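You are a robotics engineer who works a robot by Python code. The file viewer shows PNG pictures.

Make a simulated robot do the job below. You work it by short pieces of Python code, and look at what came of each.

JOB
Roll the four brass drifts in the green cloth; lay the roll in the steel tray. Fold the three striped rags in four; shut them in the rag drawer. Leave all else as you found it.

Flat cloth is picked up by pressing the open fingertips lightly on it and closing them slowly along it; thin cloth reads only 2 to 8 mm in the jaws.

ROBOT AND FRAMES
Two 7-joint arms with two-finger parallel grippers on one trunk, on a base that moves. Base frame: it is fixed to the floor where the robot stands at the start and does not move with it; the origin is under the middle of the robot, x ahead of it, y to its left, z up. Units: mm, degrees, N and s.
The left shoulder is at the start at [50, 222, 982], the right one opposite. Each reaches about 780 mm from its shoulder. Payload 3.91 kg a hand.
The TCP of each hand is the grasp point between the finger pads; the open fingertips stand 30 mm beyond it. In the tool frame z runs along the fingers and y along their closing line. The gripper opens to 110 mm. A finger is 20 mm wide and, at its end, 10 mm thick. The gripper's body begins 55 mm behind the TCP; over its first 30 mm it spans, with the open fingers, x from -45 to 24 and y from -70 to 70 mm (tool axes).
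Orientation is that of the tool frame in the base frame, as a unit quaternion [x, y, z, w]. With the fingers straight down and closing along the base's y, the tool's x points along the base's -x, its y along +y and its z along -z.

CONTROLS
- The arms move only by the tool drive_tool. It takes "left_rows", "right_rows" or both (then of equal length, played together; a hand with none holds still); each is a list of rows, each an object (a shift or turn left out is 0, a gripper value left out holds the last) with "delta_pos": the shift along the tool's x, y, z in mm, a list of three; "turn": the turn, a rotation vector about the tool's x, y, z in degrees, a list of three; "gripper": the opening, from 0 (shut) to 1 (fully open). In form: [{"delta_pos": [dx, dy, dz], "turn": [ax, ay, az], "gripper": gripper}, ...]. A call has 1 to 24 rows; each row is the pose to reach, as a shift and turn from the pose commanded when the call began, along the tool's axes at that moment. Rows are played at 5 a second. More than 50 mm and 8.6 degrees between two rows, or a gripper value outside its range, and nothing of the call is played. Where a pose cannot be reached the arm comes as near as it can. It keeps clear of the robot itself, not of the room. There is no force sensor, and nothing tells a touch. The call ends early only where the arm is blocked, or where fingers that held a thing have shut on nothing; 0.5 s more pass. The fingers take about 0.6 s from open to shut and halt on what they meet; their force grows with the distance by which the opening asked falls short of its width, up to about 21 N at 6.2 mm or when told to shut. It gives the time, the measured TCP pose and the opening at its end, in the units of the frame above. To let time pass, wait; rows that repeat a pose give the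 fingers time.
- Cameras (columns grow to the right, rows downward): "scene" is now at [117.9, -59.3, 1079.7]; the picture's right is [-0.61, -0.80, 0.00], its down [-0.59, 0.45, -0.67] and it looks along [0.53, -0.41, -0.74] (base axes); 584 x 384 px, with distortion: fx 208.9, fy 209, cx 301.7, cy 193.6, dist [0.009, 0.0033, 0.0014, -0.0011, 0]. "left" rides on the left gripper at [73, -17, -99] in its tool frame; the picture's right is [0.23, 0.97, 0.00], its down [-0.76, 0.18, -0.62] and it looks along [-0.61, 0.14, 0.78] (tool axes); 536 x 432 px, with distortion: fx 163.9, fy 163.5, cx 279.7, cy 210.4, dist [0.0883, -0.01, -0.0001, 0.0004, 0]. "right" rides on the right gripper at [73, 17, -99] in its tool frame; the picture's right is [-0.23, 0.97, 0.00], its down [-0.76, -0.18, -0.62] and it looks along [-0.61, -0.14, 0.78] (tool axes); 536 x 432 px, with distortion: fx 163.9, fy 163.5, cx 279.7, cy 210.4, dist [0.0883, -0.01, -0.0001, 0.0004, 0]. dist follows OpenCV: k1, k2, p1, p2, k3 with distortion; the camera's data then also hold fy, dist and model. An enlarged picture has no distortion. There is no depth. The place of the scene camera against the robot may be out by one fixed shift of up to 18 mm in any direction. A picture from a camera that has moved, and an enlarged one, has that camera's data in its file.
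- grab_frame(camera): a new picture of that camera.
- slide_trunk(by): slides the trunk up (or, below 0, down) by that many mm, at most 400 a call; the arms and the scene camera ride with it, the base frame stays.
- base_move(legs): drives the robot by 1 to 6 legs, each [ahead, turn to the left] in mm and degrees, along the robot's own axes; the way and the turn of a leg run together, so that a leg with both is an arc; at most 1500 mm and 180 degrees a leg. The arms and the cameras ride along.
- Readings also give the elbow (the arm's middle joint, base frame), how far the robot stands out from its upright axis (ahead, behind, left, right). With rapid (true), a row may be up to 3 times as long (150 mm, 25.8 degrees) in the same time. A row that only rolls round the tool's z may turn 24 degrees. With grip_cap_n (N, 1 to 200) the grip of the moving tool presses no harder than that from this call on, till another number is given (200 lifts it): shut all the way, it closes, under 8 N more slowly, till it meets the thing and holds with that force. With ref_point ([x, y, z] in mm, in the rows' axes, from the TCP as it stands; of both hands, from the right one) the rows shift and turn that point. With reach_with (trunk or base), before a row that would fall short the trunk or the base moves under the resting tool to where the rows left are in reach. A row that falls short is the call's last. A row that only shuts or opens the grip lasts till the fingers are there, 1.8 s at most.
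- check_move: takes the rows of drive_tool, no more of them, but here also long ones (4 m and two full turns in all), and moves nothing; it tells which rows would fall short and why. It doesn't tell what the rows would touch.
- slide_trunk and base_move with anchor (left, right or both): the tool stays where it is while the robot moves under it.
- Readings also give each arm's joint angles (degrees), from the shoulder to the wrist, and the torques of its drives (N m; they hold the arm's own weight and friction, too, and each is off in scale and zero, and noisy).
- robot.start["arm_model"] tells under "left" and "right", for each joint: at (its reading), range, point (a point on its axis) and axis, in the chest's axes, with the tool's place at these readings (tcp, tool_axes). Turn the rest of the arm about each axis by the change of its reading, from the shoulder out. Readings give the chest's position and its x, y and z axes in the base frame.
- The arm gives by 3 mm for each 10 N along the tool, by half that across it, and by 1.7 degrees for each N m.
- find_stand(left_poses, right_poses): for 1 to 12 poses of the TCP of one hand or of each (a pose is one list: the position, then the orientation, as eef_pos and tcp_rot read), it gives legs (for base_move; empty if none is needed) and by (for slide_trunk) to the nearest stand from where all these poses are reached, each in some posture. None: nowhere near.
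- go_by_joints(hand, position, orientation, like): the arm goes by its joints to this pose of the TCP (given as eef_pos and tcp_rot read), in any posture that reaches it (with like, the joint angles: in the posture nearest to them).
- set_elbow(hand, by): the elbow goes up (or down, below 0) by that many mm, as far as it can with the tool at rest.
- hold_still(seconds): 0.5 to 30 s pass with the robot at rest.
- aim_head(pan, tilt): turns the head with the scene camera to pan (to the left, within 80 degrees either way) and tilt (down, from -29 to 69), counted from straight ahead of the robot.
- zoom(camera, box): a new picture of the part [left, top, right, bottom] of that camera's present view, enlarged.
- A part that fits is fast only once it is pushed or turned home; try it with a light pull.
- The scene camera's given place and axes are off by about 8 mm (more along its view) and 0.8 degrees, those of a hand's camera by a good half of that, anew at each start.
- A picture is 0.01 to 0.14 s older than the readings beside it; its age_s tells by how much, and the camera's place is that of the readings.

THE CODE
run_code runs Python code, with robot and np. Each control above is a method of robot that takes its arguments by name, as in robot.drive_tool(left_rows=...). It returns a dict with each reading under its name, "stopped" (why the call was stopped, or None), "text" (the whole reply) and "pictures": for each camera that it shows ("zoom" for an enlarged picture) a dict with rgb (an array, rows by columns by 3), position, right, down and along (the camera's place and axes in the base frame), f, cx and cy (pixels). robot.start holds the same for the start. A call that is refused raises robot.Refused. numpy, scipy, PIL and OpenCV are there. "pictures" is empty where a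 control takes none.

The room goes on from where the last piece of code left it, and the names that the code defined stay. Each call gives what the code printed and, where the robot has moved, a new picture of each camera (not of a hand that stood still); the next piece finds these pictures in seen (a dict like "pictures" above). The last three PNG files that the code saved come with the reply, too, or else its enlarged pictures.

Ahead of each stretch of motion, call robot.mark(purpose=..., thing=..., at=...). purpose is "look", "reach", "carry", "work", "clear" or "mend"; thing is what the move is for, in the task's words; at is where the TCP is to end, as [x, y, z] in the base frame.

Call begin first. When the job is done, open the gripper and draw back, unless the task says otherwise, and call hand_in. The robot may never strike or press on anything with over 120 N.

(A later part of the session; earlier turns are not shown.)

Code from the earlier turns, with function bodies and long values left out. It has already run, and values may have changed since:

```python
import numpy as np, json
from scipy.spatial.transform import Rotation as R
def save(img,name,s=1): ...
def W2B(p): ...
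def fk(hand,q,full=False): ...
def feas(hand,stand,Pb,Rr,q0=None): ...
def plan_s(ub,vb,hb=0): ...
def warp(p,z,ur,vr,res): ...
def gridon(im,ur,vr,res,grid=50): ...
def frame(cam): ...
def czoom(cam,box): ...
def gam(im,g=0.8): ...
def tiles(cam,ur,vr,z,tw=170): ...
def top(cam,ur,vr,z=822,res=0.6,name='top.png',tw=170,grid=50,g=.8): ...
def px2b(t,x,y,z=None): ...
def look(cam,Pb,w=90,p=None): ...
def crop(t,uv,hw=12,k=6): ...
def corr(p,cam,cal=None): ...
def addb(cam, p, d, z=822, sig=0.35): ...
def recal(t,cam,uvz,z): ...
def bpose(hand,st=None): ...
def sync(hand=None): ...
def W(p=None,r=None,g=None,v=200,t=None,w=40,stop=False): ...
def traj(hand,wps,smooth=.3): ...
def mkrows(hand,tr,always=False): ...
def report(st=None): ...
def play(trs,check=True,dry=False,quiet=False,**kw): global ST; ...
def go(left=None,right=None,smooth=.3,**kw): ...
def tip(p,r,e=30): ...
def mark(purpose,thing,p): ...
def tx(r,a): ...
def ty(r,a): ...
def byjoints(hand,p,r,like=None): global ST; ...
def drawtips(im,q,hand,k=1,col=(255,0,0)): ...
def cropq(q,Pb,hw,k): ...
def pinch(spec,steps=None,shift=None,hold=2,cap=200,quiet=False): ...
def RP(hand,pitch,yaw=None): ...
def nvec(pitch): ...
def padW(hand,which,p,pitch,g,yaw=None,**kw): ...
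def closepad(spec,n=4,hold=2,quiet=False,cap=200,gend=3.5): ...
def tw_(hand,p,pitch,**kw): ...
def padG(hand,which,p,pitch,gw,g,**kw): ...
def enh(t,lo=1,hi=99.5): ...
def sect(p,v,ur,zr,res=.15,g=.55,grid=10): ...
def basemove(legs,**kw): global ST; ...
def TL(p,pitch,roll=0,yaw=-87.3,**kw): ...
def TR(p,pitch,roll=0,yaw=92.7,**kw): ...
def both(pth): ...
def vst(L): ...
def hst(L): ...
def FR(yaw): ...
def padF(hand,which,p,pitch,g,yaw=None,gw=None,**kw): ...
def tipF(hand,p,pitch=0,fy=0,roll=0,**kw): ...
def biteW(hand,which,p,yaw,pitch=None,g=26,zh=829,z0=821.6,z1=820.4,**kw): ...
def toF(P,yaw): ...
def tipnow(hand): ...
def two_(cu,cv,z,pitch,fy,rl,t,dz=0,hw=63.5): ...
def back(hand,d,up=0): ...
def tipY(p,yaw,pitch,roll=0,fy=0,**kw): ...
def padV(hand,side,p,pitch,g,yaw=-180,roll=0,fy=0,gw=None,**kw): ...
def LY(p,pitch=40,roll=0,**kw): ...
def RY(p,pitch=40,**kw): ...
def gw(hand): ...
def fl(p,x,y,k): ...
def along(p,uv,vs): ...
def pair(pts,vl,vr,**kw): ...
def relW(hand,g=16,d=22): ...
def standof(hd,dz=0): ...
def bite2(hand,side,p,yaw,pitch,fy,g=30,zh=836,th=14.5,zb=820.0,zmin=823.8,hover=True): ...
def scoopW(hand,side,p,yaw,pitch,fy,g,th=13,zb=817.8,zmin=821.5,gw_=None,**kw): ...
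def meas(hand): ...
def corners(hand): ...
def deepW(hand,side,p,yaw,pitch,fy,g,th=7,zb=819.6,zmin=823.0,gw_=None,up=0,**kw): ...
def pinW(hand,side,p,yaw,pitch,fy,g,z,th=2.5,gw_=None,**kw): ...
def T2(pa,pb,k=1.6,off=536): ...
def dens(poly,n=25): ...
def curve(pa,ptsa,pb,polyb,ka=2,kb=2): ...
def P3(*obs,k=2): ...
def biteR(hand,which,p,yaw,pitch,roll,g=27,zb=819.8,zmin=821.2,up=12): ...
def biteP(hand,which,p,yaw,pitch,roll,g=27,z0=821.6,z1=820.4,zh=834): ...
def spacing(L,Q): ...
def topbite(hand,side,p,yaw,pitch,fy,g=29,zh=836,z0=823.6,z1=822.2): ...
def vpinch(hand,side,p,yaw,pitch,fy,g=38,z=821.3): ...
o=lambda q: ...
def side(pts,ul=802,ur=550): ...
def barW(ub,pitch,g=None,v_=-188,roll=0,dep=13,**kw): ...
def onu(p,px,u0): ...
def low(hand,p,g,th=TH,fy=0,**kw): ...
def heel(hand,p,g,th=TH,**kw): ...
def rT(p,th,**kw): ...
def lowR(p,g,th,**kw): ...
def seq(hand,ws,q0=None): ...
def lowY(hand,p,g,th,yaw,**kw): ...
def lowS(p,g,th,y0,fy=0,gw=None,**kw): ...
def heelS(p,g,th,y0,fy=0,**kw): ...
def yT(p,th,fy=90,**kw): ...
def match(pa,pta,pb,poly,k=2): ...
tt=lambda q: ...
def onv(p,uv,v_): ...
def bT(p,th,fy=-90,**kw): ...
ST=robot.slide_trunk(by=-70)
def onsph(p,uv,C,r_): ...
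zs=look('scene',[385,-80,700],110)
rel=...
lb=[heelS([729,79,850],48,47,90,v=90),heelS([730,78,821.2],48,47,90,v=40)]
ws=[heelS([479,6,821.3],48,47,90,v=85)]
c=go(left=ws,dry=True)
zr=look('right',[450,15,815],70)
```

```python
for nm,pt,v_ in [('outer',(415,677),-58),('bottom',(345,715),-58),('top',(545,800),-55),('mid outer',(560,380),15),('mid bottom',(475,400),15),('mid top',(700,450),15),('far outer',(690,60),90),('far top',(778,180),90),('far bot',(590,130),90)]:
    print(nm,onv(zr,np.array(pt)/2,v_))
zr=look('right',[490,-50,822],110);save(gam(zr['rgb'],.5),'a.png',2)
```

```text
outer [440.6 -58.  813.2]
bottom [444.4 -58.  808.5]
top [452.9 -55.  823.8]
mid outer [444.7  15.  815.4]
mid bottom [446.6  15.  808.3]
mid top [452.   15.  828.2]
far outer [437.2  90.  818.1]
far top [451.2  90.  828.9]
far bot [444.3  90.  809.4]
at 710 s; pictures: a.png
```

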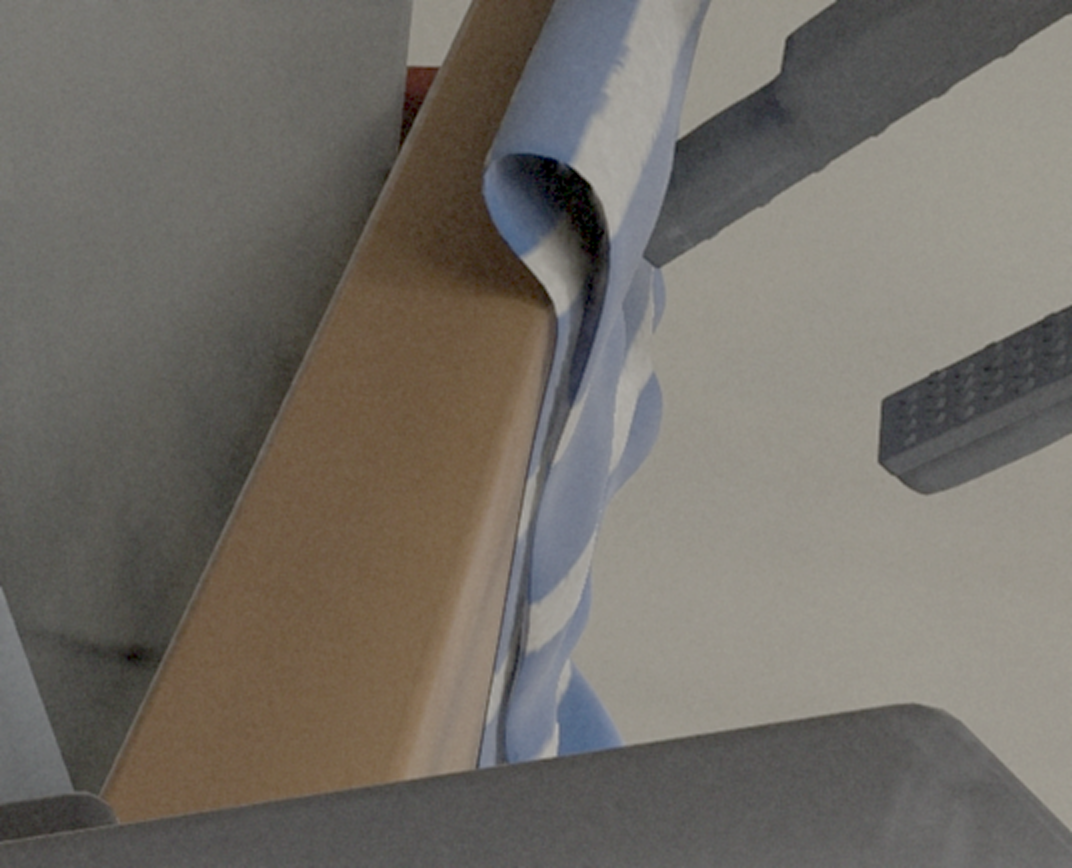

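```python
vb=-3
mark('reach','blue striped rag',[428,vb,841])
ws=[heelS([472,-11,821.3],48,47,90,v=40,stop=True),heelS([468,-10,845],50,50,90,v=80),lowS([425,vb,850],54,60,90,v=120),lowS([406,vb,818],54,66,90,v=110),lowS([420,vb,789],54,68,90,v=90),lowS([458,vb,786],54,68,90,v=70,stop=True),lowS([458,vb,800],44,68,90,v=30),lowS([456,vb,825],28,68,90,v=28,stop=True)]
c=go(left=ws,dry=True)
if 'short' not in c['text']:
    go(left=ws)
    print(corners('left'))
    zr=look('right',[455,-10,825],80);save(gam(zr['rgb'],.5),'a.png',2)
    zl=czoom('left',[200,70,380,260]);save(gam(zl['rgb'],.5),'b.png',2)
```

```text
23 rows: every row is in reach
l at [433.3  -2.6 849. ] err [-0.1  0.4 -0.2] 0.3deg grip 29.6 q [7, 13, -53, 112, -43, -67, 151]
r at [ 395.1 -214.8  767.2] err [ 1.1  0.4 -1.1] 0.4deg grip 29.2 q [77, 50, -130, 85, 0, 39, 139]
chest [  -0.2  -43.2 1150.9] clock 714.8 stopped None
{(1, 'edge'): ([455.5, -2.7], np.float64(823.9)), (1, 'heel'): ([451.7, -2.7], np.float64(814.7)), (-1, 'edge'): ([466.7, -2.6], np.float64(851.3)), (-1, 'heel'): ([470.5, -2.6], np.float64(860.6))}
at 715 s; pictures: scene, left, a.png, b.png
```

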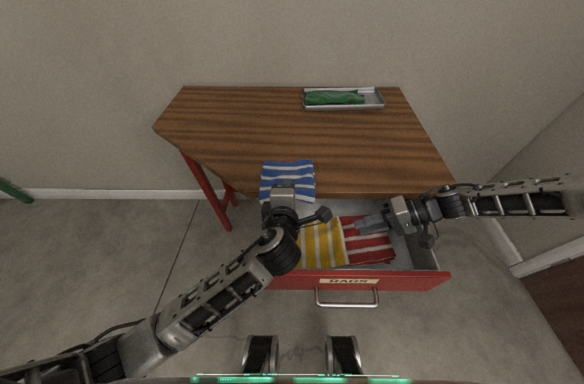

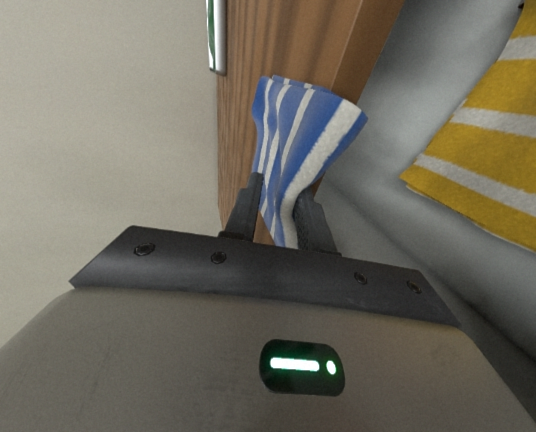

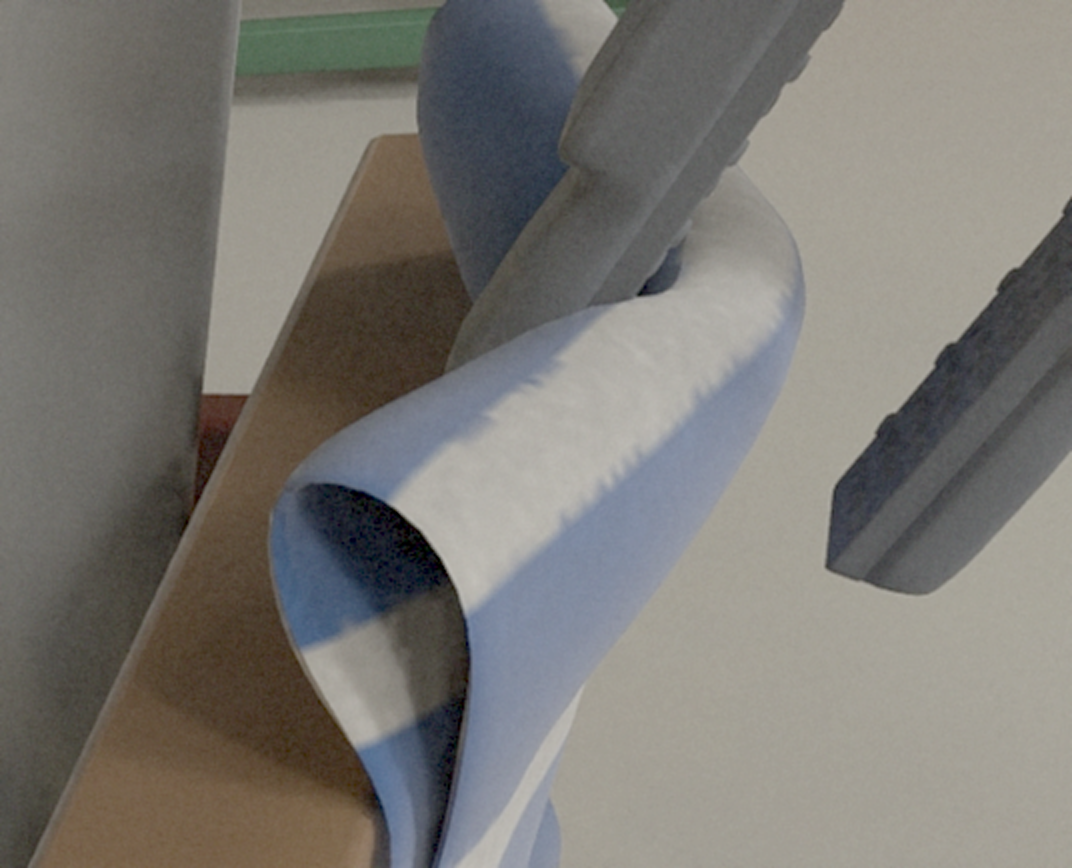

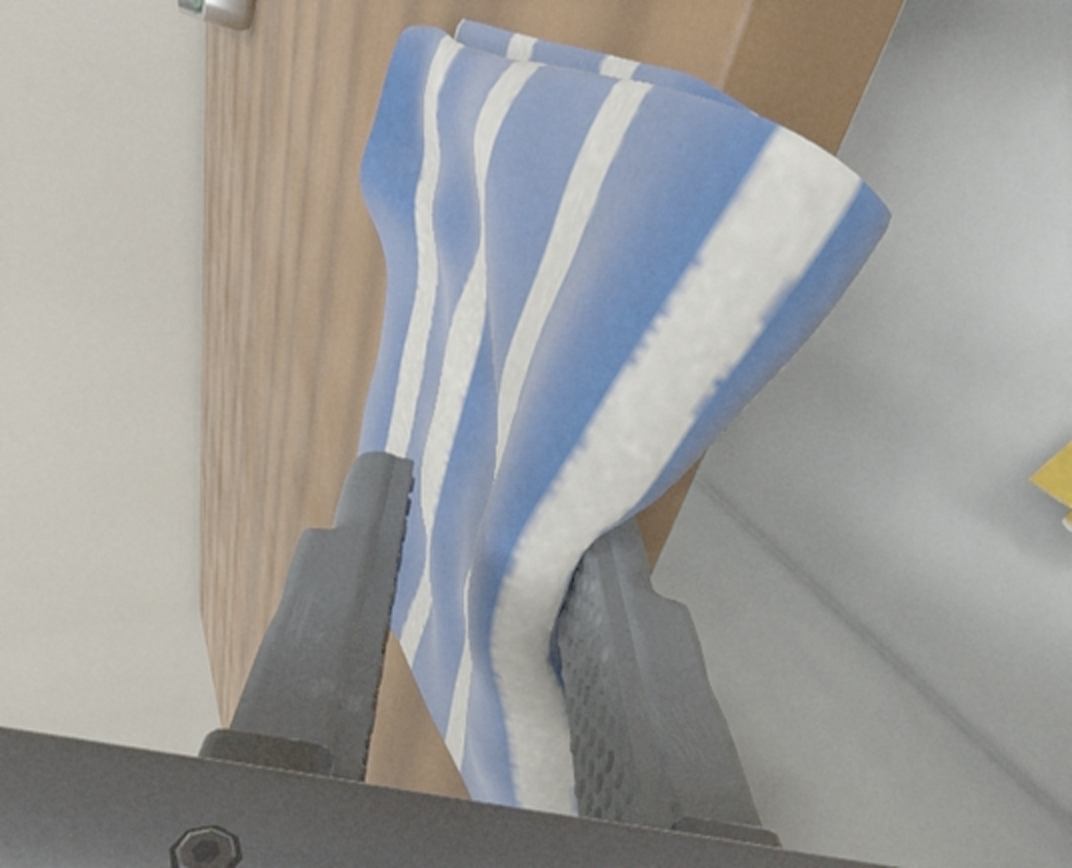

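```python
print(onv(zr,np.array((740,170))/2,0),onv(zr,np.array((700,215))/2,-5))
go(left=[lowS([456,vb,826],0,68,90,gw=3,t=.8,stop=True),W(t=.4)])
mark('carry','blue striped rag into the rag drawer',[395,-95,735])
park=[yT([392,-205,835],50,90,v=150),tipY([330,-350,890],35,10,25,v=170),tipY([215,-400,880],90,19,0,g=33,v=170)]
lift=[bT([449,vb,868],68,0,v=60),bT([443,vb,915],68,0,v=70),bT([430,vb-5,965],68,-5,v=70)]
c=go(left=lift,right=park,dry=True)
if 'short' not in c['text']:
    go(left=lift,right=park)
    zl=czoom('left',[200,40,420,260]);save(gam(zl['rgb'],.5),'b.png',2)
    zs=look('scene',[440,0,900],150);save(gam(zs['rgb'],.7),'a.png',2)
```

```text
[430.4   0.  836. ] [432.9  -5.  833.5]
l at [428.9  -2.8 838.6] err [ 0.2  0.2 -0. ] 0.4deg grip 9.4 q [6, 13, -53, 111, -44, -66, 152]
r at [ 395.1 -214.8  767.2] err [ 1.1  0.4 -1.1] 0.3deg grip 29.2 q [77, 50, -130, 85, 0, 39, 139]
chest [  -0.2  -43.2 1150.9] clock 716.1 stopped None
19 rows: right hand would fall short: row 8, 9, 16, 17, 18, 19 (row 8: joint 3, 7 at its end (1 is at the shoulder); short by 18.0 mm and 5.0 degrees; the last pose is in reach with the trunk moved by -250.0 mm; with reach_with the robot looks for a place from which the rows are in reach)
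at 716 s; pictures: scene, left
```

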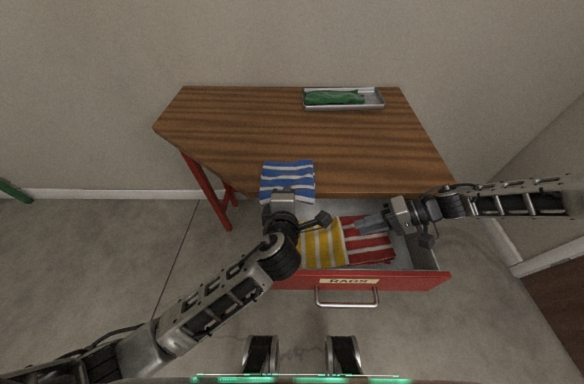

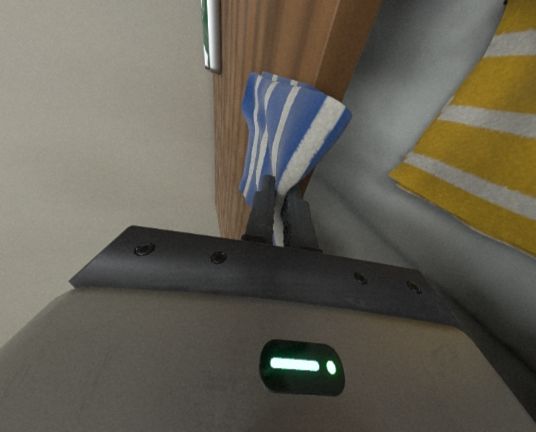

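```python
cands={
'A':[yT([392,-205,835],50,90,v=150),tipY([380,-270,865],0,0,0,v=170),tipY([300,-380,880],50,10,0,v=170),tipY([215,-400,880],90,19,0,g=33,v=170)],
'B':[yT([394,-215,800],30,90,v=150),tipY([385,-290,850],0,0,-5,v=170),tipY([300,-380,880],50,10,0,v=170),tipY([215,-400,880],90,19,0,g=33,v=170)],
'C':[yT([394,-215,820],35,90,v=150),tipY([360,-330,865],10,15,0,v=170),tipY([215,-400,880],90,19,0,g=33,v=170)],
'D':[yT([394,-200,830],40,75,v=150),tipY([360,-300,870],20,30,0,v=170),tipY([215,-400,880],90,19,0,g=33,v=170)],
}
for k_,w_ in cands.items():
    print(k_,end=' ');c=go(right=w_,dry=True)
```

```text
A 23 rows: right hand would fall short: row 6, 7, 8, 9, 10, 11, 12, 13, 14, 15, 16, 17, 18, 19, 20, 21, 22, 23 (row 6: joint 3, 7 at its end (1 is at the shoulder); short by 12.0 mm and 9.0 degrees; the last pose is in reach with the trunk moved by -250.0 mm; with reach_with the robot looks for a place from which the rows are in reach)
B 21 rows: right hand would fall short: row 4, 5, 6, 7, 8, 9, 10, 11, 12, 13, 14, 15, 16, 17, 18, 19, 20, 21 (row 4: joint 3, 7 at its end (1 is at the shoulder); short by 13.0 mm and 6.0 degrees; the last pose is in reach with the trunk moved by -250.0 mm; with reach_with the robot looks for a place from which the rows are in reach)
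C 20 rows: right hand would fall short: row 4, 5, 6, 7, 8, 9, 10, 11, 12, 13, 14, 15, 16, 17, 18, 19, 20 (row 4: joint 3, 7 at its end (1 is at the shoulder); short by 20.0 mm and 7.0 degrees; the last pose is in reach with the trunk moved by -250.0 mm; with reach_with the robot looks for a place from which the rows are in reach)
D 21 rows: right hand would fall short: row 4, 5, 6, 7, 8, 9, 10, 11, 12, 13, 14, 15, 16, 17, 18, 19, 20, 21 (row 4: joint 3, 7 at its end (1 is at the shoulder); short by 21.0 mm and 7.0 degrees; the last pose is in reach with the trunk moved by -250.0 mm; with reach_with the robot looks for a place from which the rows are in reach)
at 716 s; pictures: scene
```

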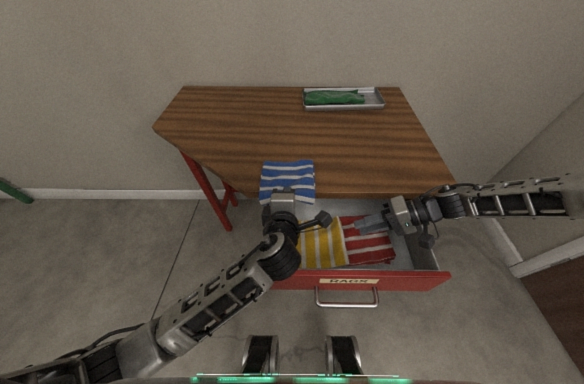

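```python
stand=(-0.2,-43.2,1151,0)
q0=np.array(ST['right_joint angles'],float)
w1=yT([392,-205,840],57,90,v=150)
q1,_,_=feas('right',stand,w1['p'],w1['r'],q0)
w3=tipY([250,-400,880],90,19,0,g=33)
q3,e,mg=feas('right',stand,w3['p'],w3['r'],np.array([50,60,-104,125,16,-85,8]))
print(q1.round(),q3.round(),e,mg)
def jw(hand,q,**kw):
    P,Ro=fk(hand,q);return W(P+np.array(stand[:3]),R.from_matrix(Ro),**kw)
mid=[jw('right',q1+(q3-q1)*s_,v=200) for s_ in np.linspace(0,1,9)[1:-1]]
for w_ in mid: print(np.round(w_['p']+w_['r'].apply([0,0,30])),w_['r'].apply([0,0,1]).round(2),w_['r'].apply([1,0,0]).round(2))
park=[w1]+mid+[w3]
c=go(right=park,left=lift,dry=True)
```

```text
[  90.   61. -128.   99.  -16.   41.  159.] [ 52. 116. -81. 143.  60. -49. -43.] 48.9719161871134 1.0
[ 418. -210.  861.] [ 0.2  0.9 -0.5] [-0.9  0.1 -0.3]
[ 439. -236.  876.] [ 0.5  0.8 -0.4] [-0.8  0.1 -0.6]
[ 448. -276.  883.] [ 0.6  0.6 -0.4] [-0.6  0.  -0.8]
[ 441. -322.  883.] [ 0.7  0.5 -0.5] [-0.5 -0.2 -0.8]
[ 417. -366.  879.] [ 0.7  0.3 -0.6] [-0.5 -0.5 -0.8]
[ 378. -402.  874.] [ 0.7  0.1 -0.7] [-0.4 -0.7 -0.5]
[ 325. -429.  873.] [ 0.5  0.  -0.8] [-0.3 -0.9 -0.2]
26 rows: right hand would fall short: row 23, 24 (row 23: joint 4 at its end (1 is at the shoulder); short by 20.0 mm and 7.0 degrees; the last pose is in reach with the trunk moved by 50.0 mm; with reach_with the robot looks for a place from which the rows are in reach)
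at 716 s; pictures: scene
```

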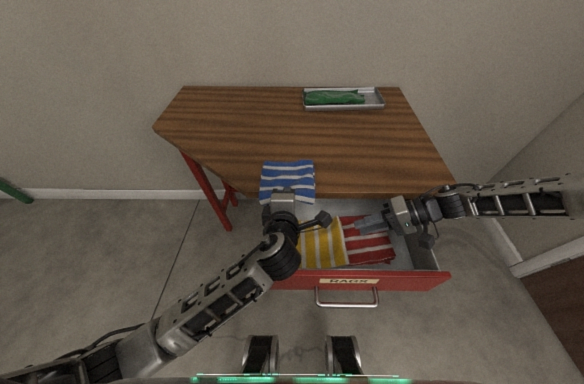

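```python
w3=tipY([350,-450,865],90,22,0,g=33)
q3,e,mg=feas('right',stand,w3['p'],w3['r'],np.array([50,80,-90,125,30,-60,-20]));print(q3.round(),e,mg)
mid=[jw('right',q1+(q3-q1)*s_,v=200) for s_ in np.linspace(0,1,9)[1:-1]]
for w_ in mid: print(np.round(w_['p']+w_['r'].apply([0,0,30])),w_['r'].apply([0,0,1]).round(2),w_['r'].apply([1,0,0]).round(2))
park=[w1]+mid+[w3]
c=go(right=park,left=lift,dry=True)
```

```text
[ 55. 101. -77. 127.  68. -50. -54.] 0.005126184590653741 16.936767344087627
[ 433. -207.  863.] [ 0.3  0.8 -0.5] [-0.9  0.1 -0.4]
[ 467. -233.  880.] [ 0.5  0.8 -0.4] [-0.7  0.1 -0.7]
[ 488. -274.  887.] [ 0.7  0.6 -0.4] [-0.6 -0.  -0.8]
[ 492. -321.  886.] [ 0.7  0.5 -0.5] [-0.4 -0.2 -0.9]
[ 479. -367.  880.] [ 0.8  0.3 -0.6] [-0.4 -0.5 -0.8]
[ 448. -406.  871.] [ 0.7  0.2 -0.7] [-0.4 -0.8 -0.5]
[ 404. -434.  865.] [ 0.6  0.1 -0.8] [-0.3 -0.9 -0.2]
26 rows: every row is in reach
at 716 s; pictures: scene
```

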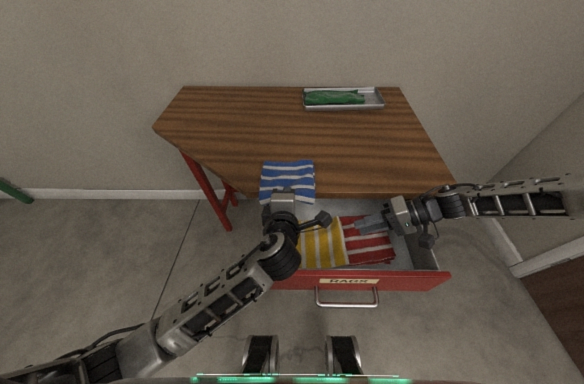

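```python
go(right=park,left=lift)
zl=czoom('left',[200,40,420,260]);save(gam(zl['rgb'],.5),'b.png',2)
zs=look('scene',[440,0,900],150);save(gam(zs['rgb'],.7),'a.png',2)
```

```text
l at [402.5  -5.  976.4] err [0.2 0.6 0.2] 0.5deg grip 9.4 q [13, 9, -52, 134, -32, -86, 130]
r at [ 340.6 -450.   890.3] err [ 1.8  0.  -2.5] 0.3deg grip 32.4 q [98, 102, -116, 127, 67, -57, -59]
chest [  -0.2  -43.2 1149.9] clock 722.5 stopped None
at 723 s; pictures: scene, right, left, b.png, a.png
```

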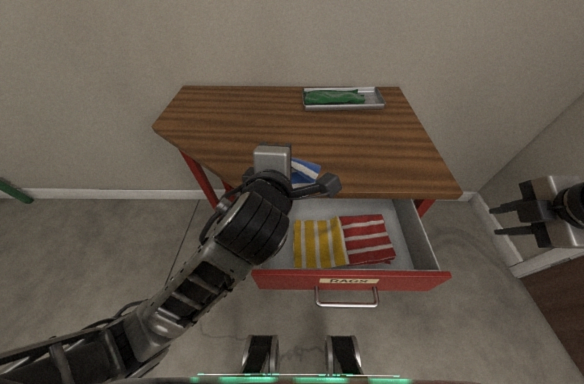

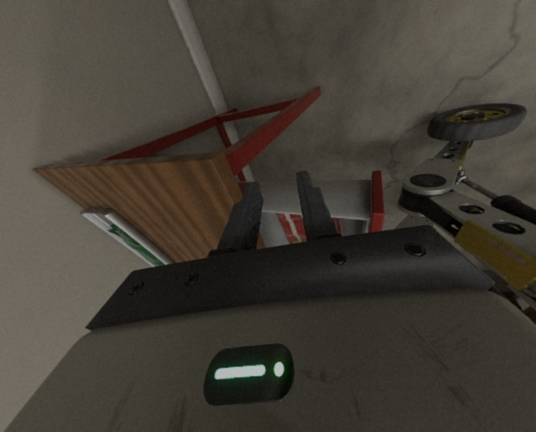

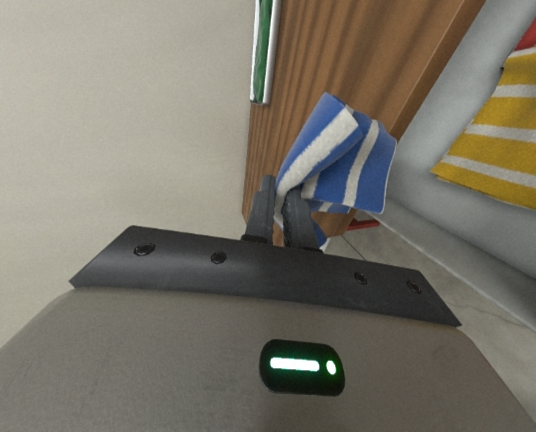

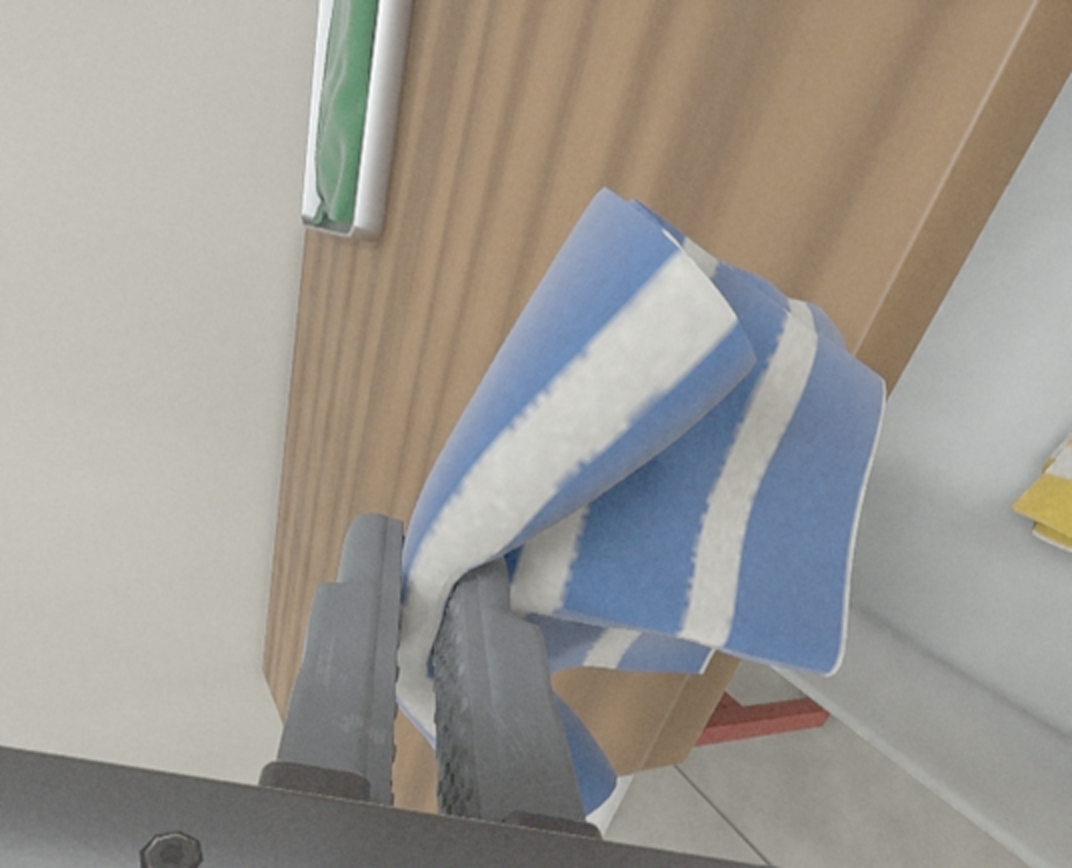

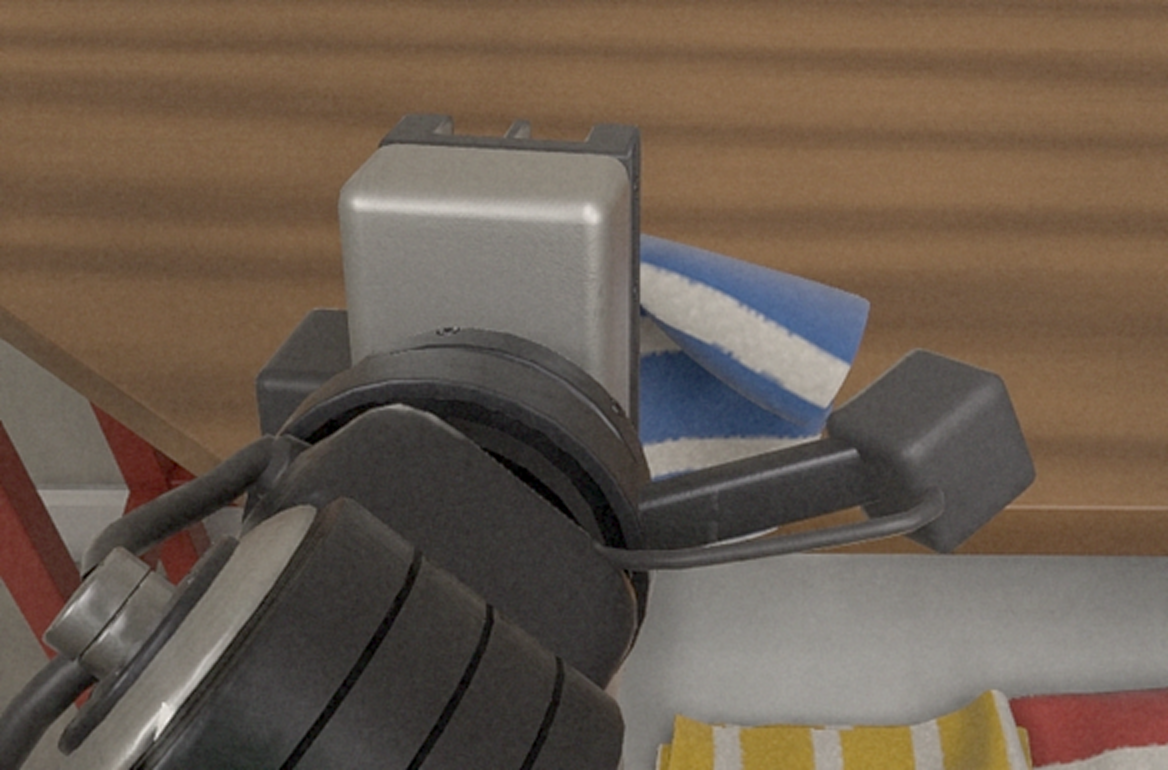

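```python
car=[bT([392,-110,965],68,-45,v=120),bT([378,-255,915],68,-90,v=120),bT([378,-270,870],66,-90,v=90)]
lay=[bT([380,-262,820],64),bT([386,-200,780],60),bT([390,-150,745],55),bT([392,-120,715],48)]
c=go(left=car+lay,dry=True)
if 'short' not in c['text']:
    go(left=car)
    zl=czoom('left',[200,40,420,260]);save(gam(zl['rgb'],.5),'b.png',2)
    zs=look('scene',[378,-270,820],150);save(gam(zs['rgb'],.7),'a.png',2)
    zr=frame('right');save(gam(zr['rgb'],.6),'c.png',2)
```

```text
21 rows: every row is in reach
l at [ 378.6 -242.4  882.6] err [0.6 0.2 0.4] 0.3deg grip 9.4 q [49, 8, -77, 86, 82, -31, 54]
r at [ 340.7 -449.9  890.2] err [ 1.9  0.1 -2.6] 0.3deg grip 32.4 q [98, 101, -116, 126, 66, -57, -58]
chest [  -0.2  -43.2 1151.2] clock 726.2 stopped None
at 727 s; pictures: scene, left, b.png, a.png, c.png
```

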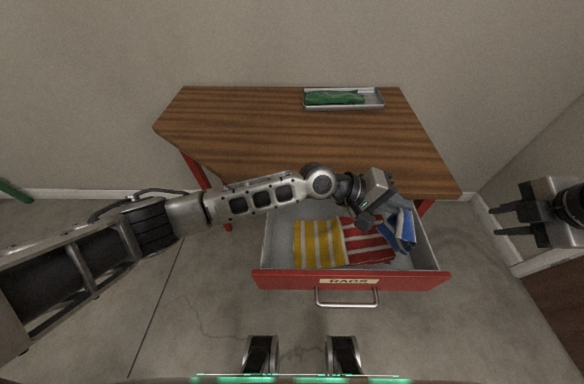

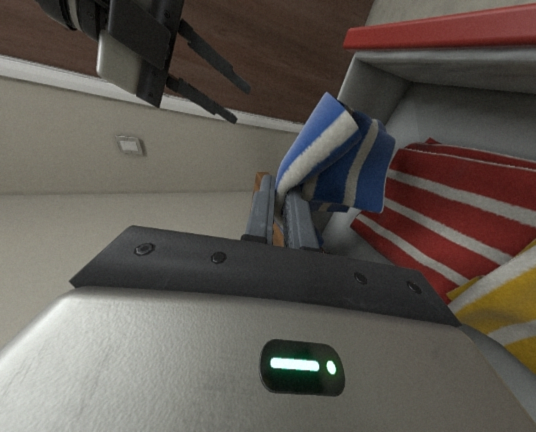

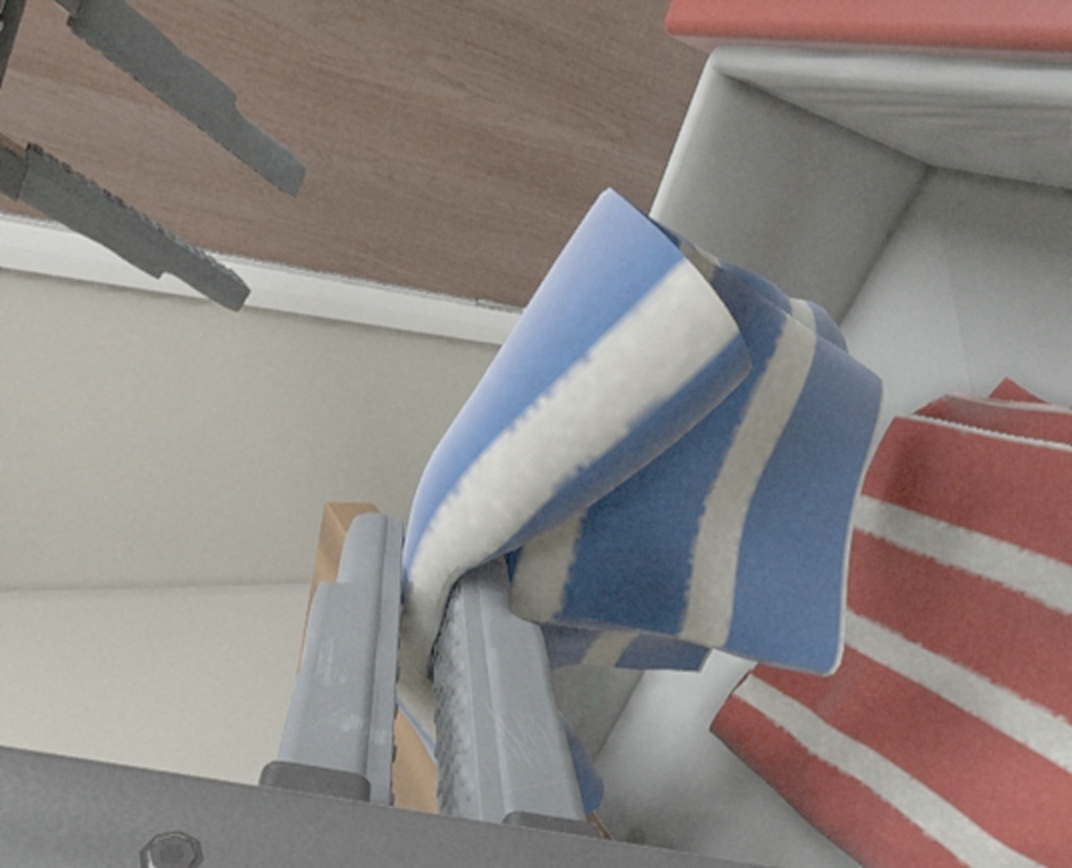

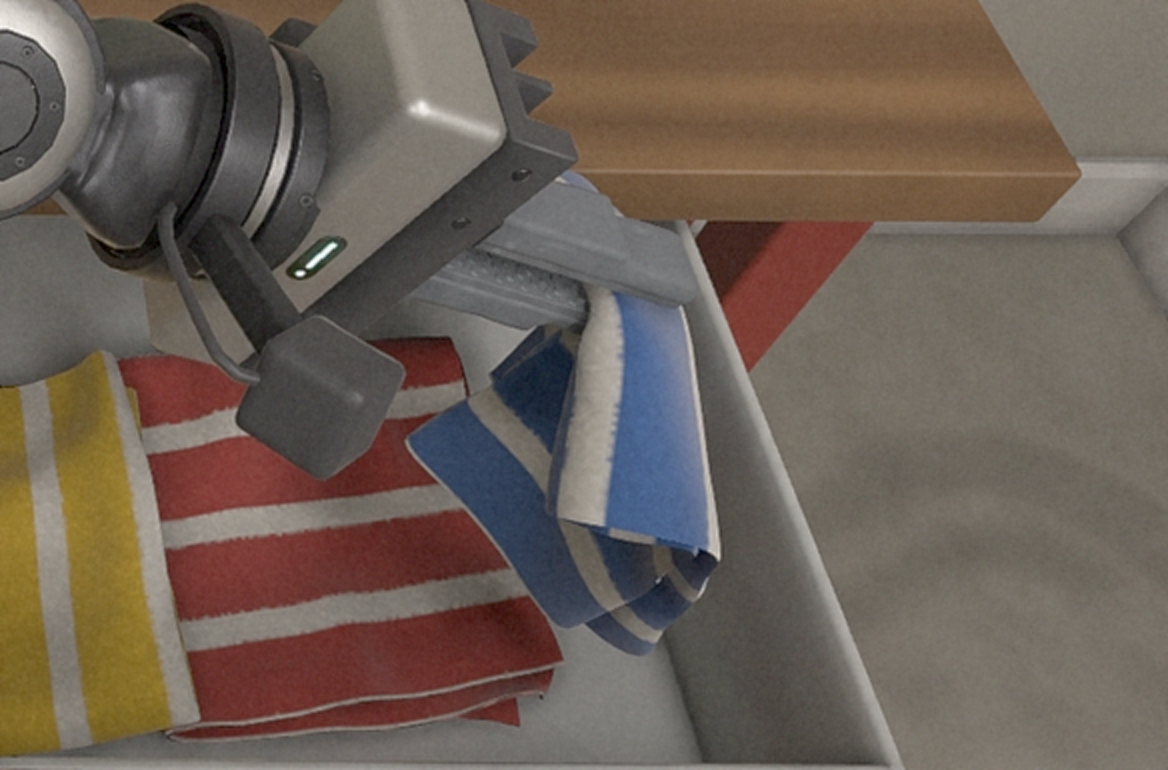

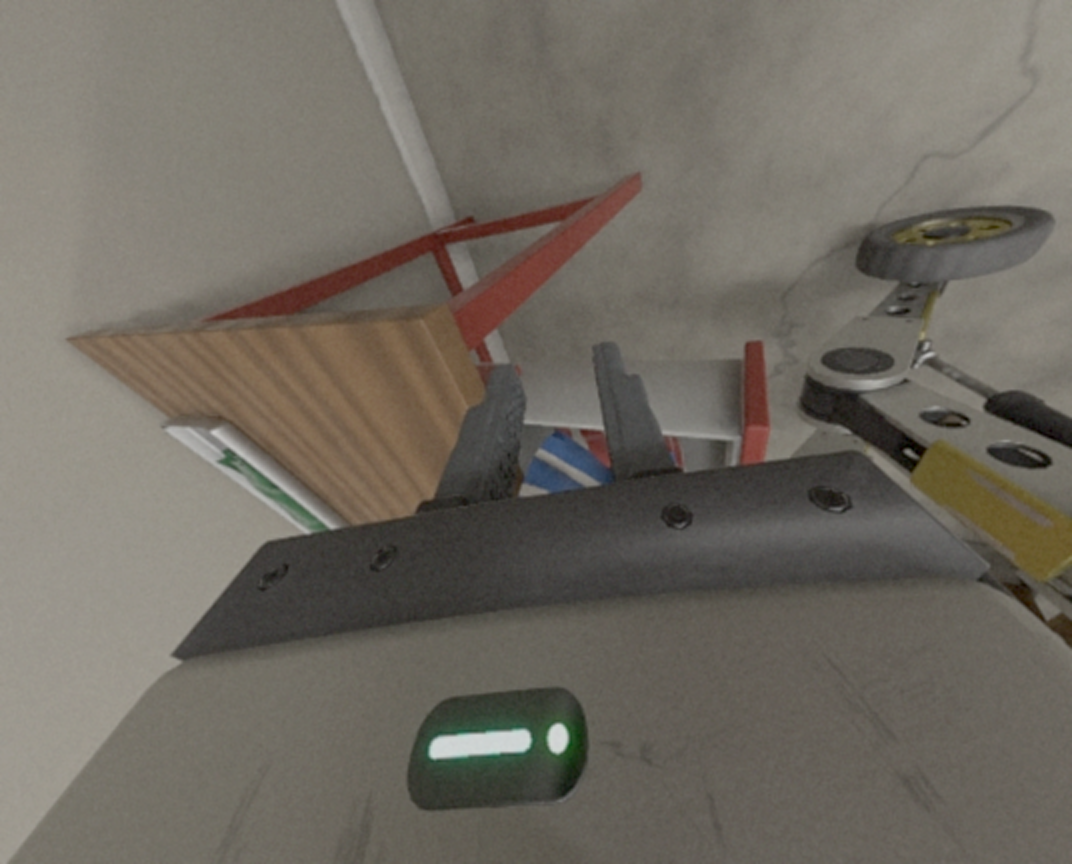

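```python
for nm,a,b in [('apex',(407,441),(836,672)),('bottom near corner',(565,628),(882,385)),('top near corner',(645,654),(843,345)),('far wave',(492,375),(702,670)),('fold corner',(553,512),(750,365)),('bulge',(718,560),(608,188))]:
    print(nm,P3((zs,a),(zl,b)))
print(tipnow('left'))
```

```text
apex (array([ 388.4, -233.3,  765.6]), [0.0, 0.0])
bottom near corner (array([ 330.2, -275.5,  749.3]), [0.3, 0.3])
top near corner (array([ 328.1, -306. ,  731.3]), [2.0, 2.0])
far wave (array([ 426.7, -277. ,  746.5]), [0.3, 0.3])
fold corner (array([ 322.8, -237.3,  843.6]), [0.2, 0.2])
bulge (array([ 306.9, -274.1,  850.7]), [1.3, 1.3])
[ 378. -270.  870.]
at 727 s; pictures: none, as the robot has not moved
```

```python
ws=[bT([381,-264,832],65,v=70),bT([384,-250,800],63,v=70),bT([387,-228,780],61,v=70),bT([390,-150,775],58,v=70)]
c=go(left=ws,dry=True)
if 'short' not in c['text']:
    go(left=ws)
    zl=czoom('left',[200,40,420,260]);save(gam(zl['rgb'],.5),'b.png',2)
    zs=look('scene',[385,-200,720],130);save(gam(zs['rgb'],.7),'a.png',2)
```

```text
15 rows: every row is in reach
l at [ 389.6 -124.4  791.7] err [-0.4  0.1  0.8] 0.4deg grip 9.4 q [43, 23, -76, 88, 91, -35, 36]
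r at [ 340.7 -450.   890.2] err [ 1.9 -0.  -2.6] 0.3deg grip 32.4 q [98, 102, -116, 126, 66, -57, -58]
chest [  -0.2  -43.2 1150.9] clock 730.2 stopped None
at 731 s; pictures: scene, left, b.png, a.png
```

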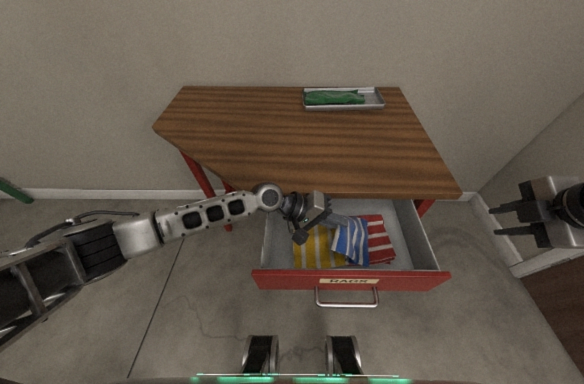

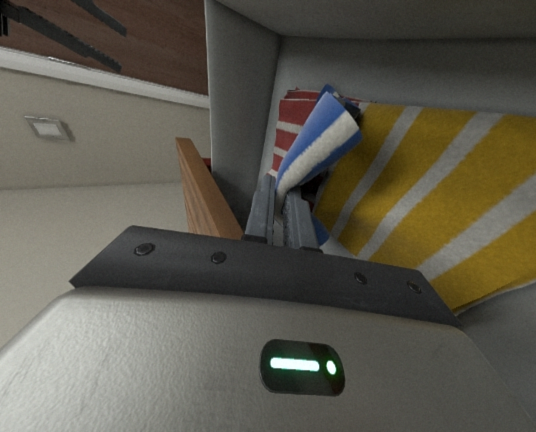

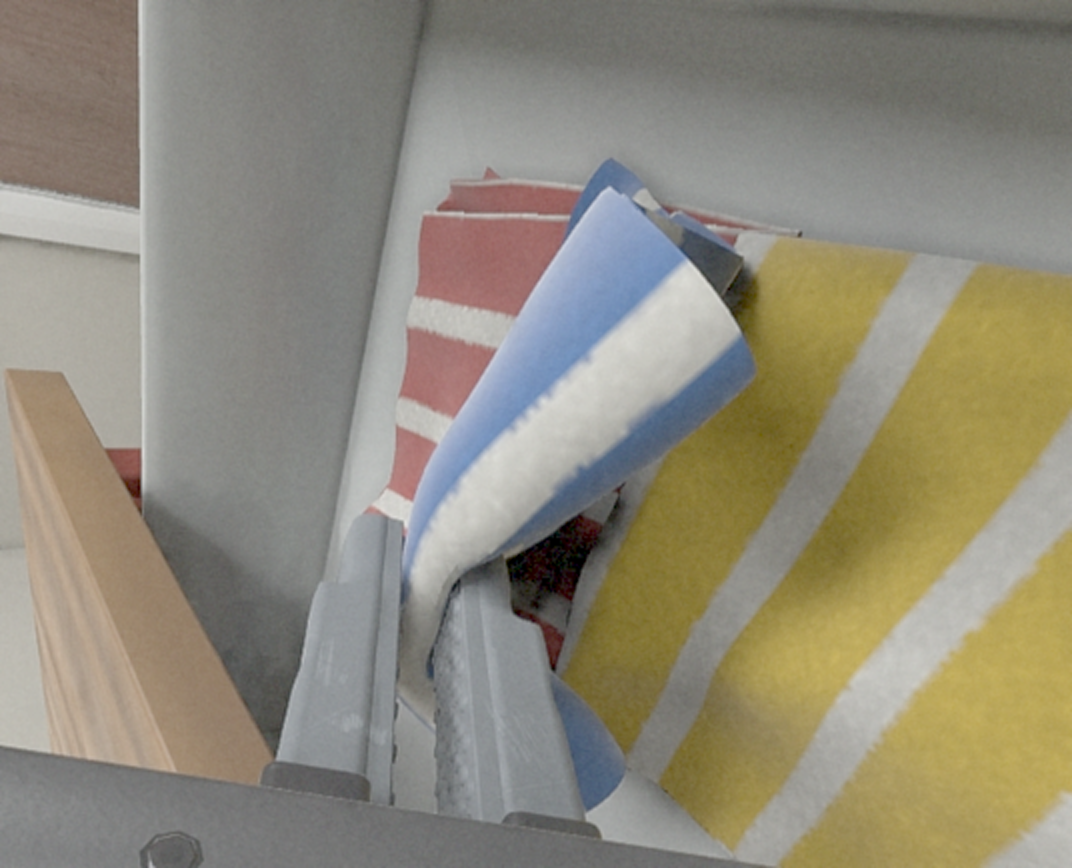

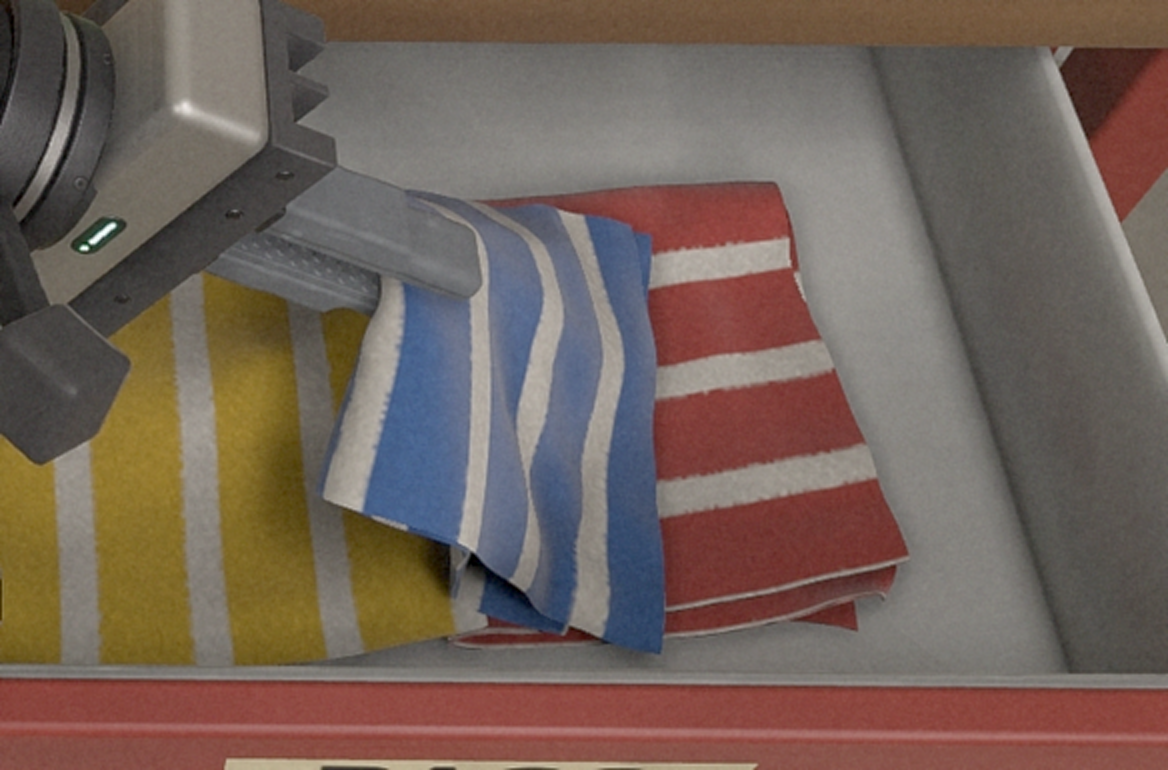

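```python
ws=[bT([402,-122,748],52,v=60),bT([397,-101,725],44,-92,v=45),bT([389,-91,711],38,-94,v=40)]
c=go(left=ws,dry=True)
if 'short' not in c['text']:
    go(left=ws)
    print(corners('left'))
    zl=czoom('left',[200,40,420,260]);save(gam(zl['rgb'],.5),'b.png',2)
    zs=look('scene',[385,-160,710],120);save(gam(zs['rgb'],.7),'a.png',2)
```

```text
10 rows: every row is in reach
l at [389.7 -72.5 735.1] err [-0.6  0.1  0.5] 0.4deg grip 9.4 q [49, 24, -85, 85, 80, -44, 46]
r at [ 340.7 -449.9  890.3] err [ 1.9  0.1 -2.5] 0.3deg grip 32.4 q [98, 102, -116, 127, 66, -57, -58]
chest [  -0.3  -43.1 1150.6] clock 733.0 stopped None
{(1, 'edge'): ([388.5, -87.2], np.float64(708.5)), (1, 'heel'): ([389.0, -79.3], np.float64(702.3)), (-1, 'edge'): ([388.0, -94.6], np.float64(714.3)), (-1, 'heel'): ([387.5, -102.4], np.float64(720.4))}
at 733 s; pictures: scene, left, b.png, a.png
```

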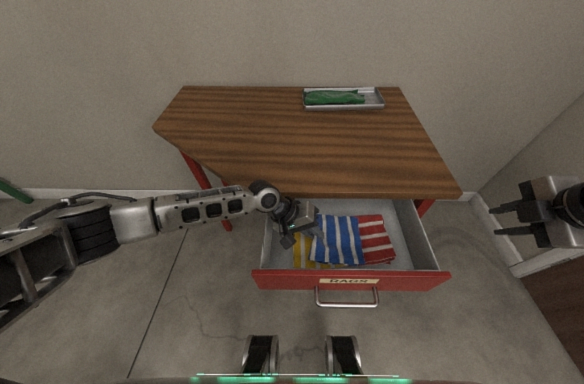

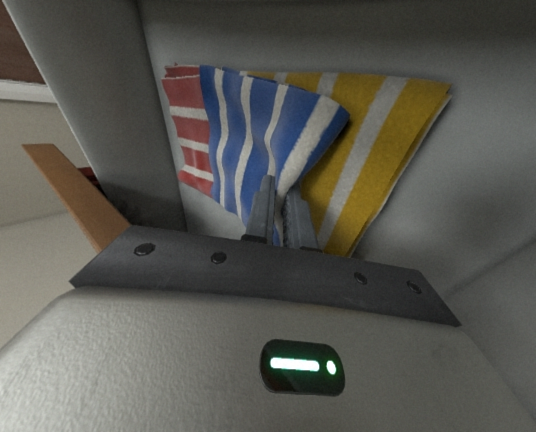

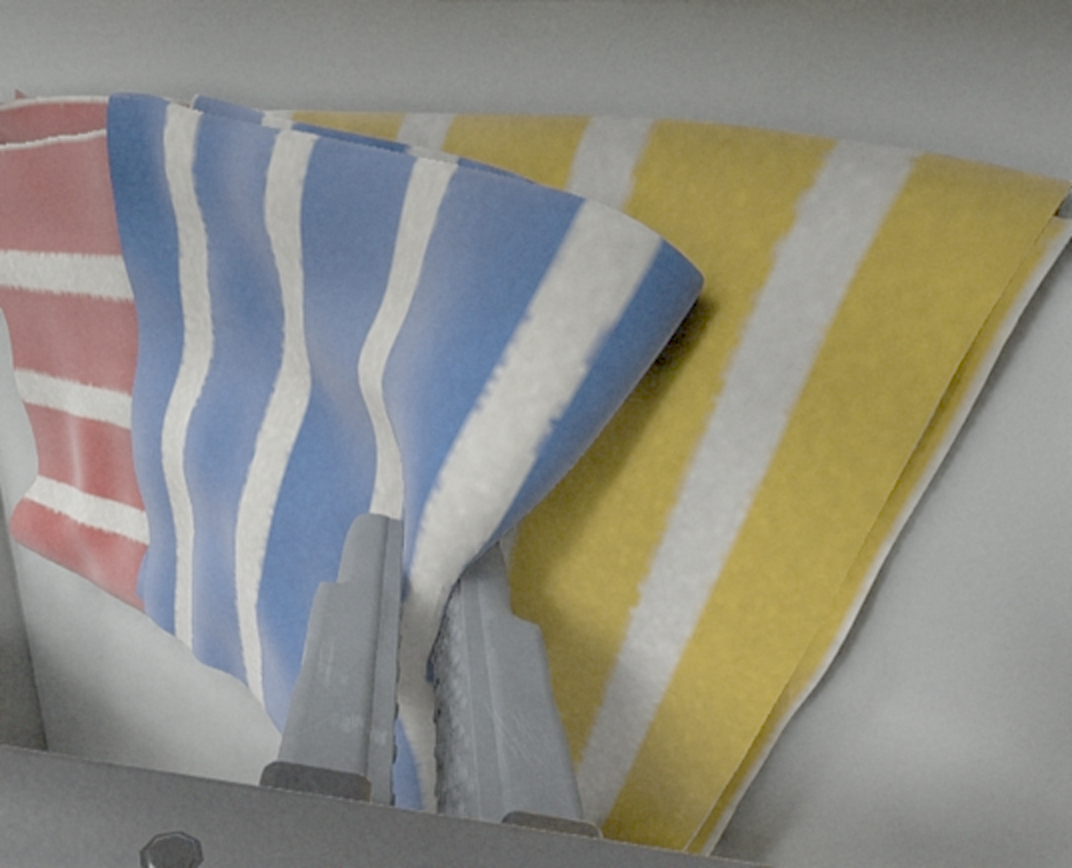

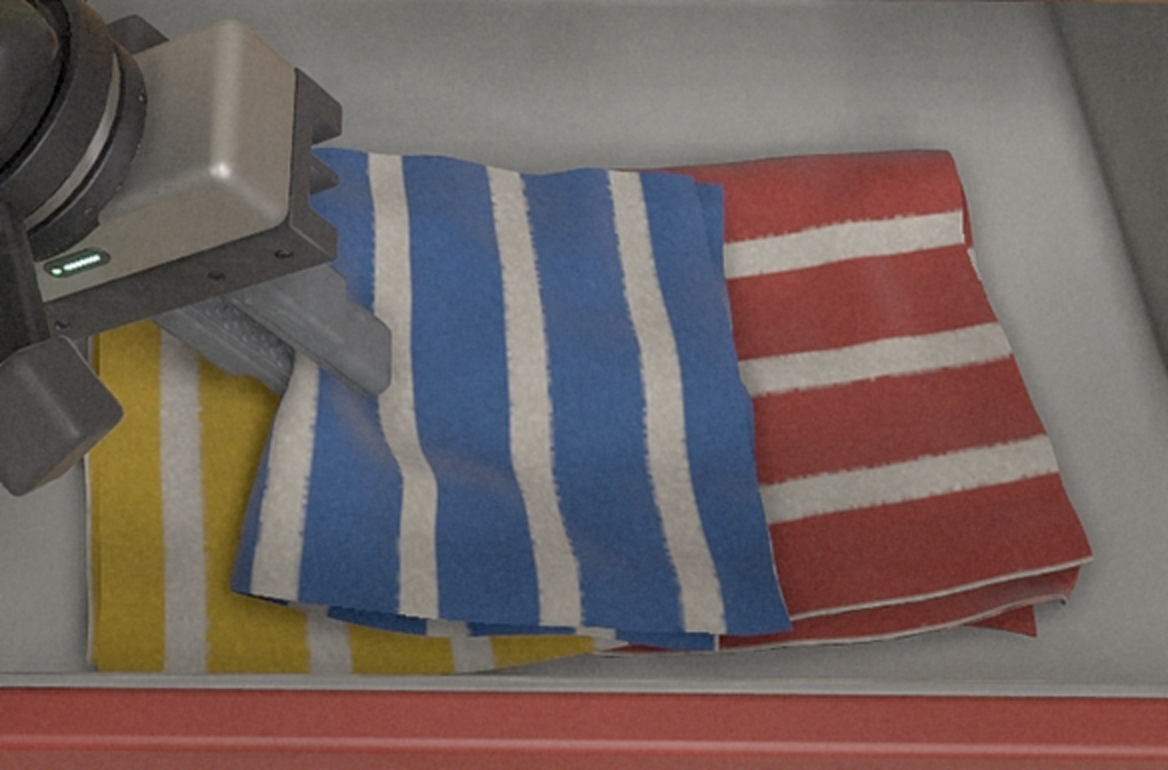

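```python
mark('clear','blue striped rag',[400,10,895])
rel=[lowS([388.8,-87,707],22,38,90,-94,t=.5,stop=True),lowS([390,-67,714],22,29,90,-94,v=45),bT([393,-58,790],18,-90,g=30,v=120),bT([400,0,865],18,-90,g=40,v=150)]
c=go(left=rel,dry=True)
if 'short' not in c['text']:
    go(left=rel)
    t=top('scene',(290,500),(-330,60),z=700,res=.35,name='a.png',g=.7,tw=80)
    t=top('left',(280,500),(-330,30),z=700,res=.35,name='b.png',g=.7)
```

```text
13 rows: every row is in reach
l at [399.5   9.6 893.8] err [-0.5  0.4  0.3] 0.3deg grip 39.4 q [71, 35, -82, 108, 80, -75, 71]
r at [ 340.7 -449.9  890.2] err [ 1.9  0.1 -2.6] 0.3deg grip 32.4 q [98, 101, -116, 126, 66, -57, -58]
chest [  -0.3  -43.2 1151.4] clock 736.3 stopped None
at 736 s; pictures: scene, left, a.png, b.png
```

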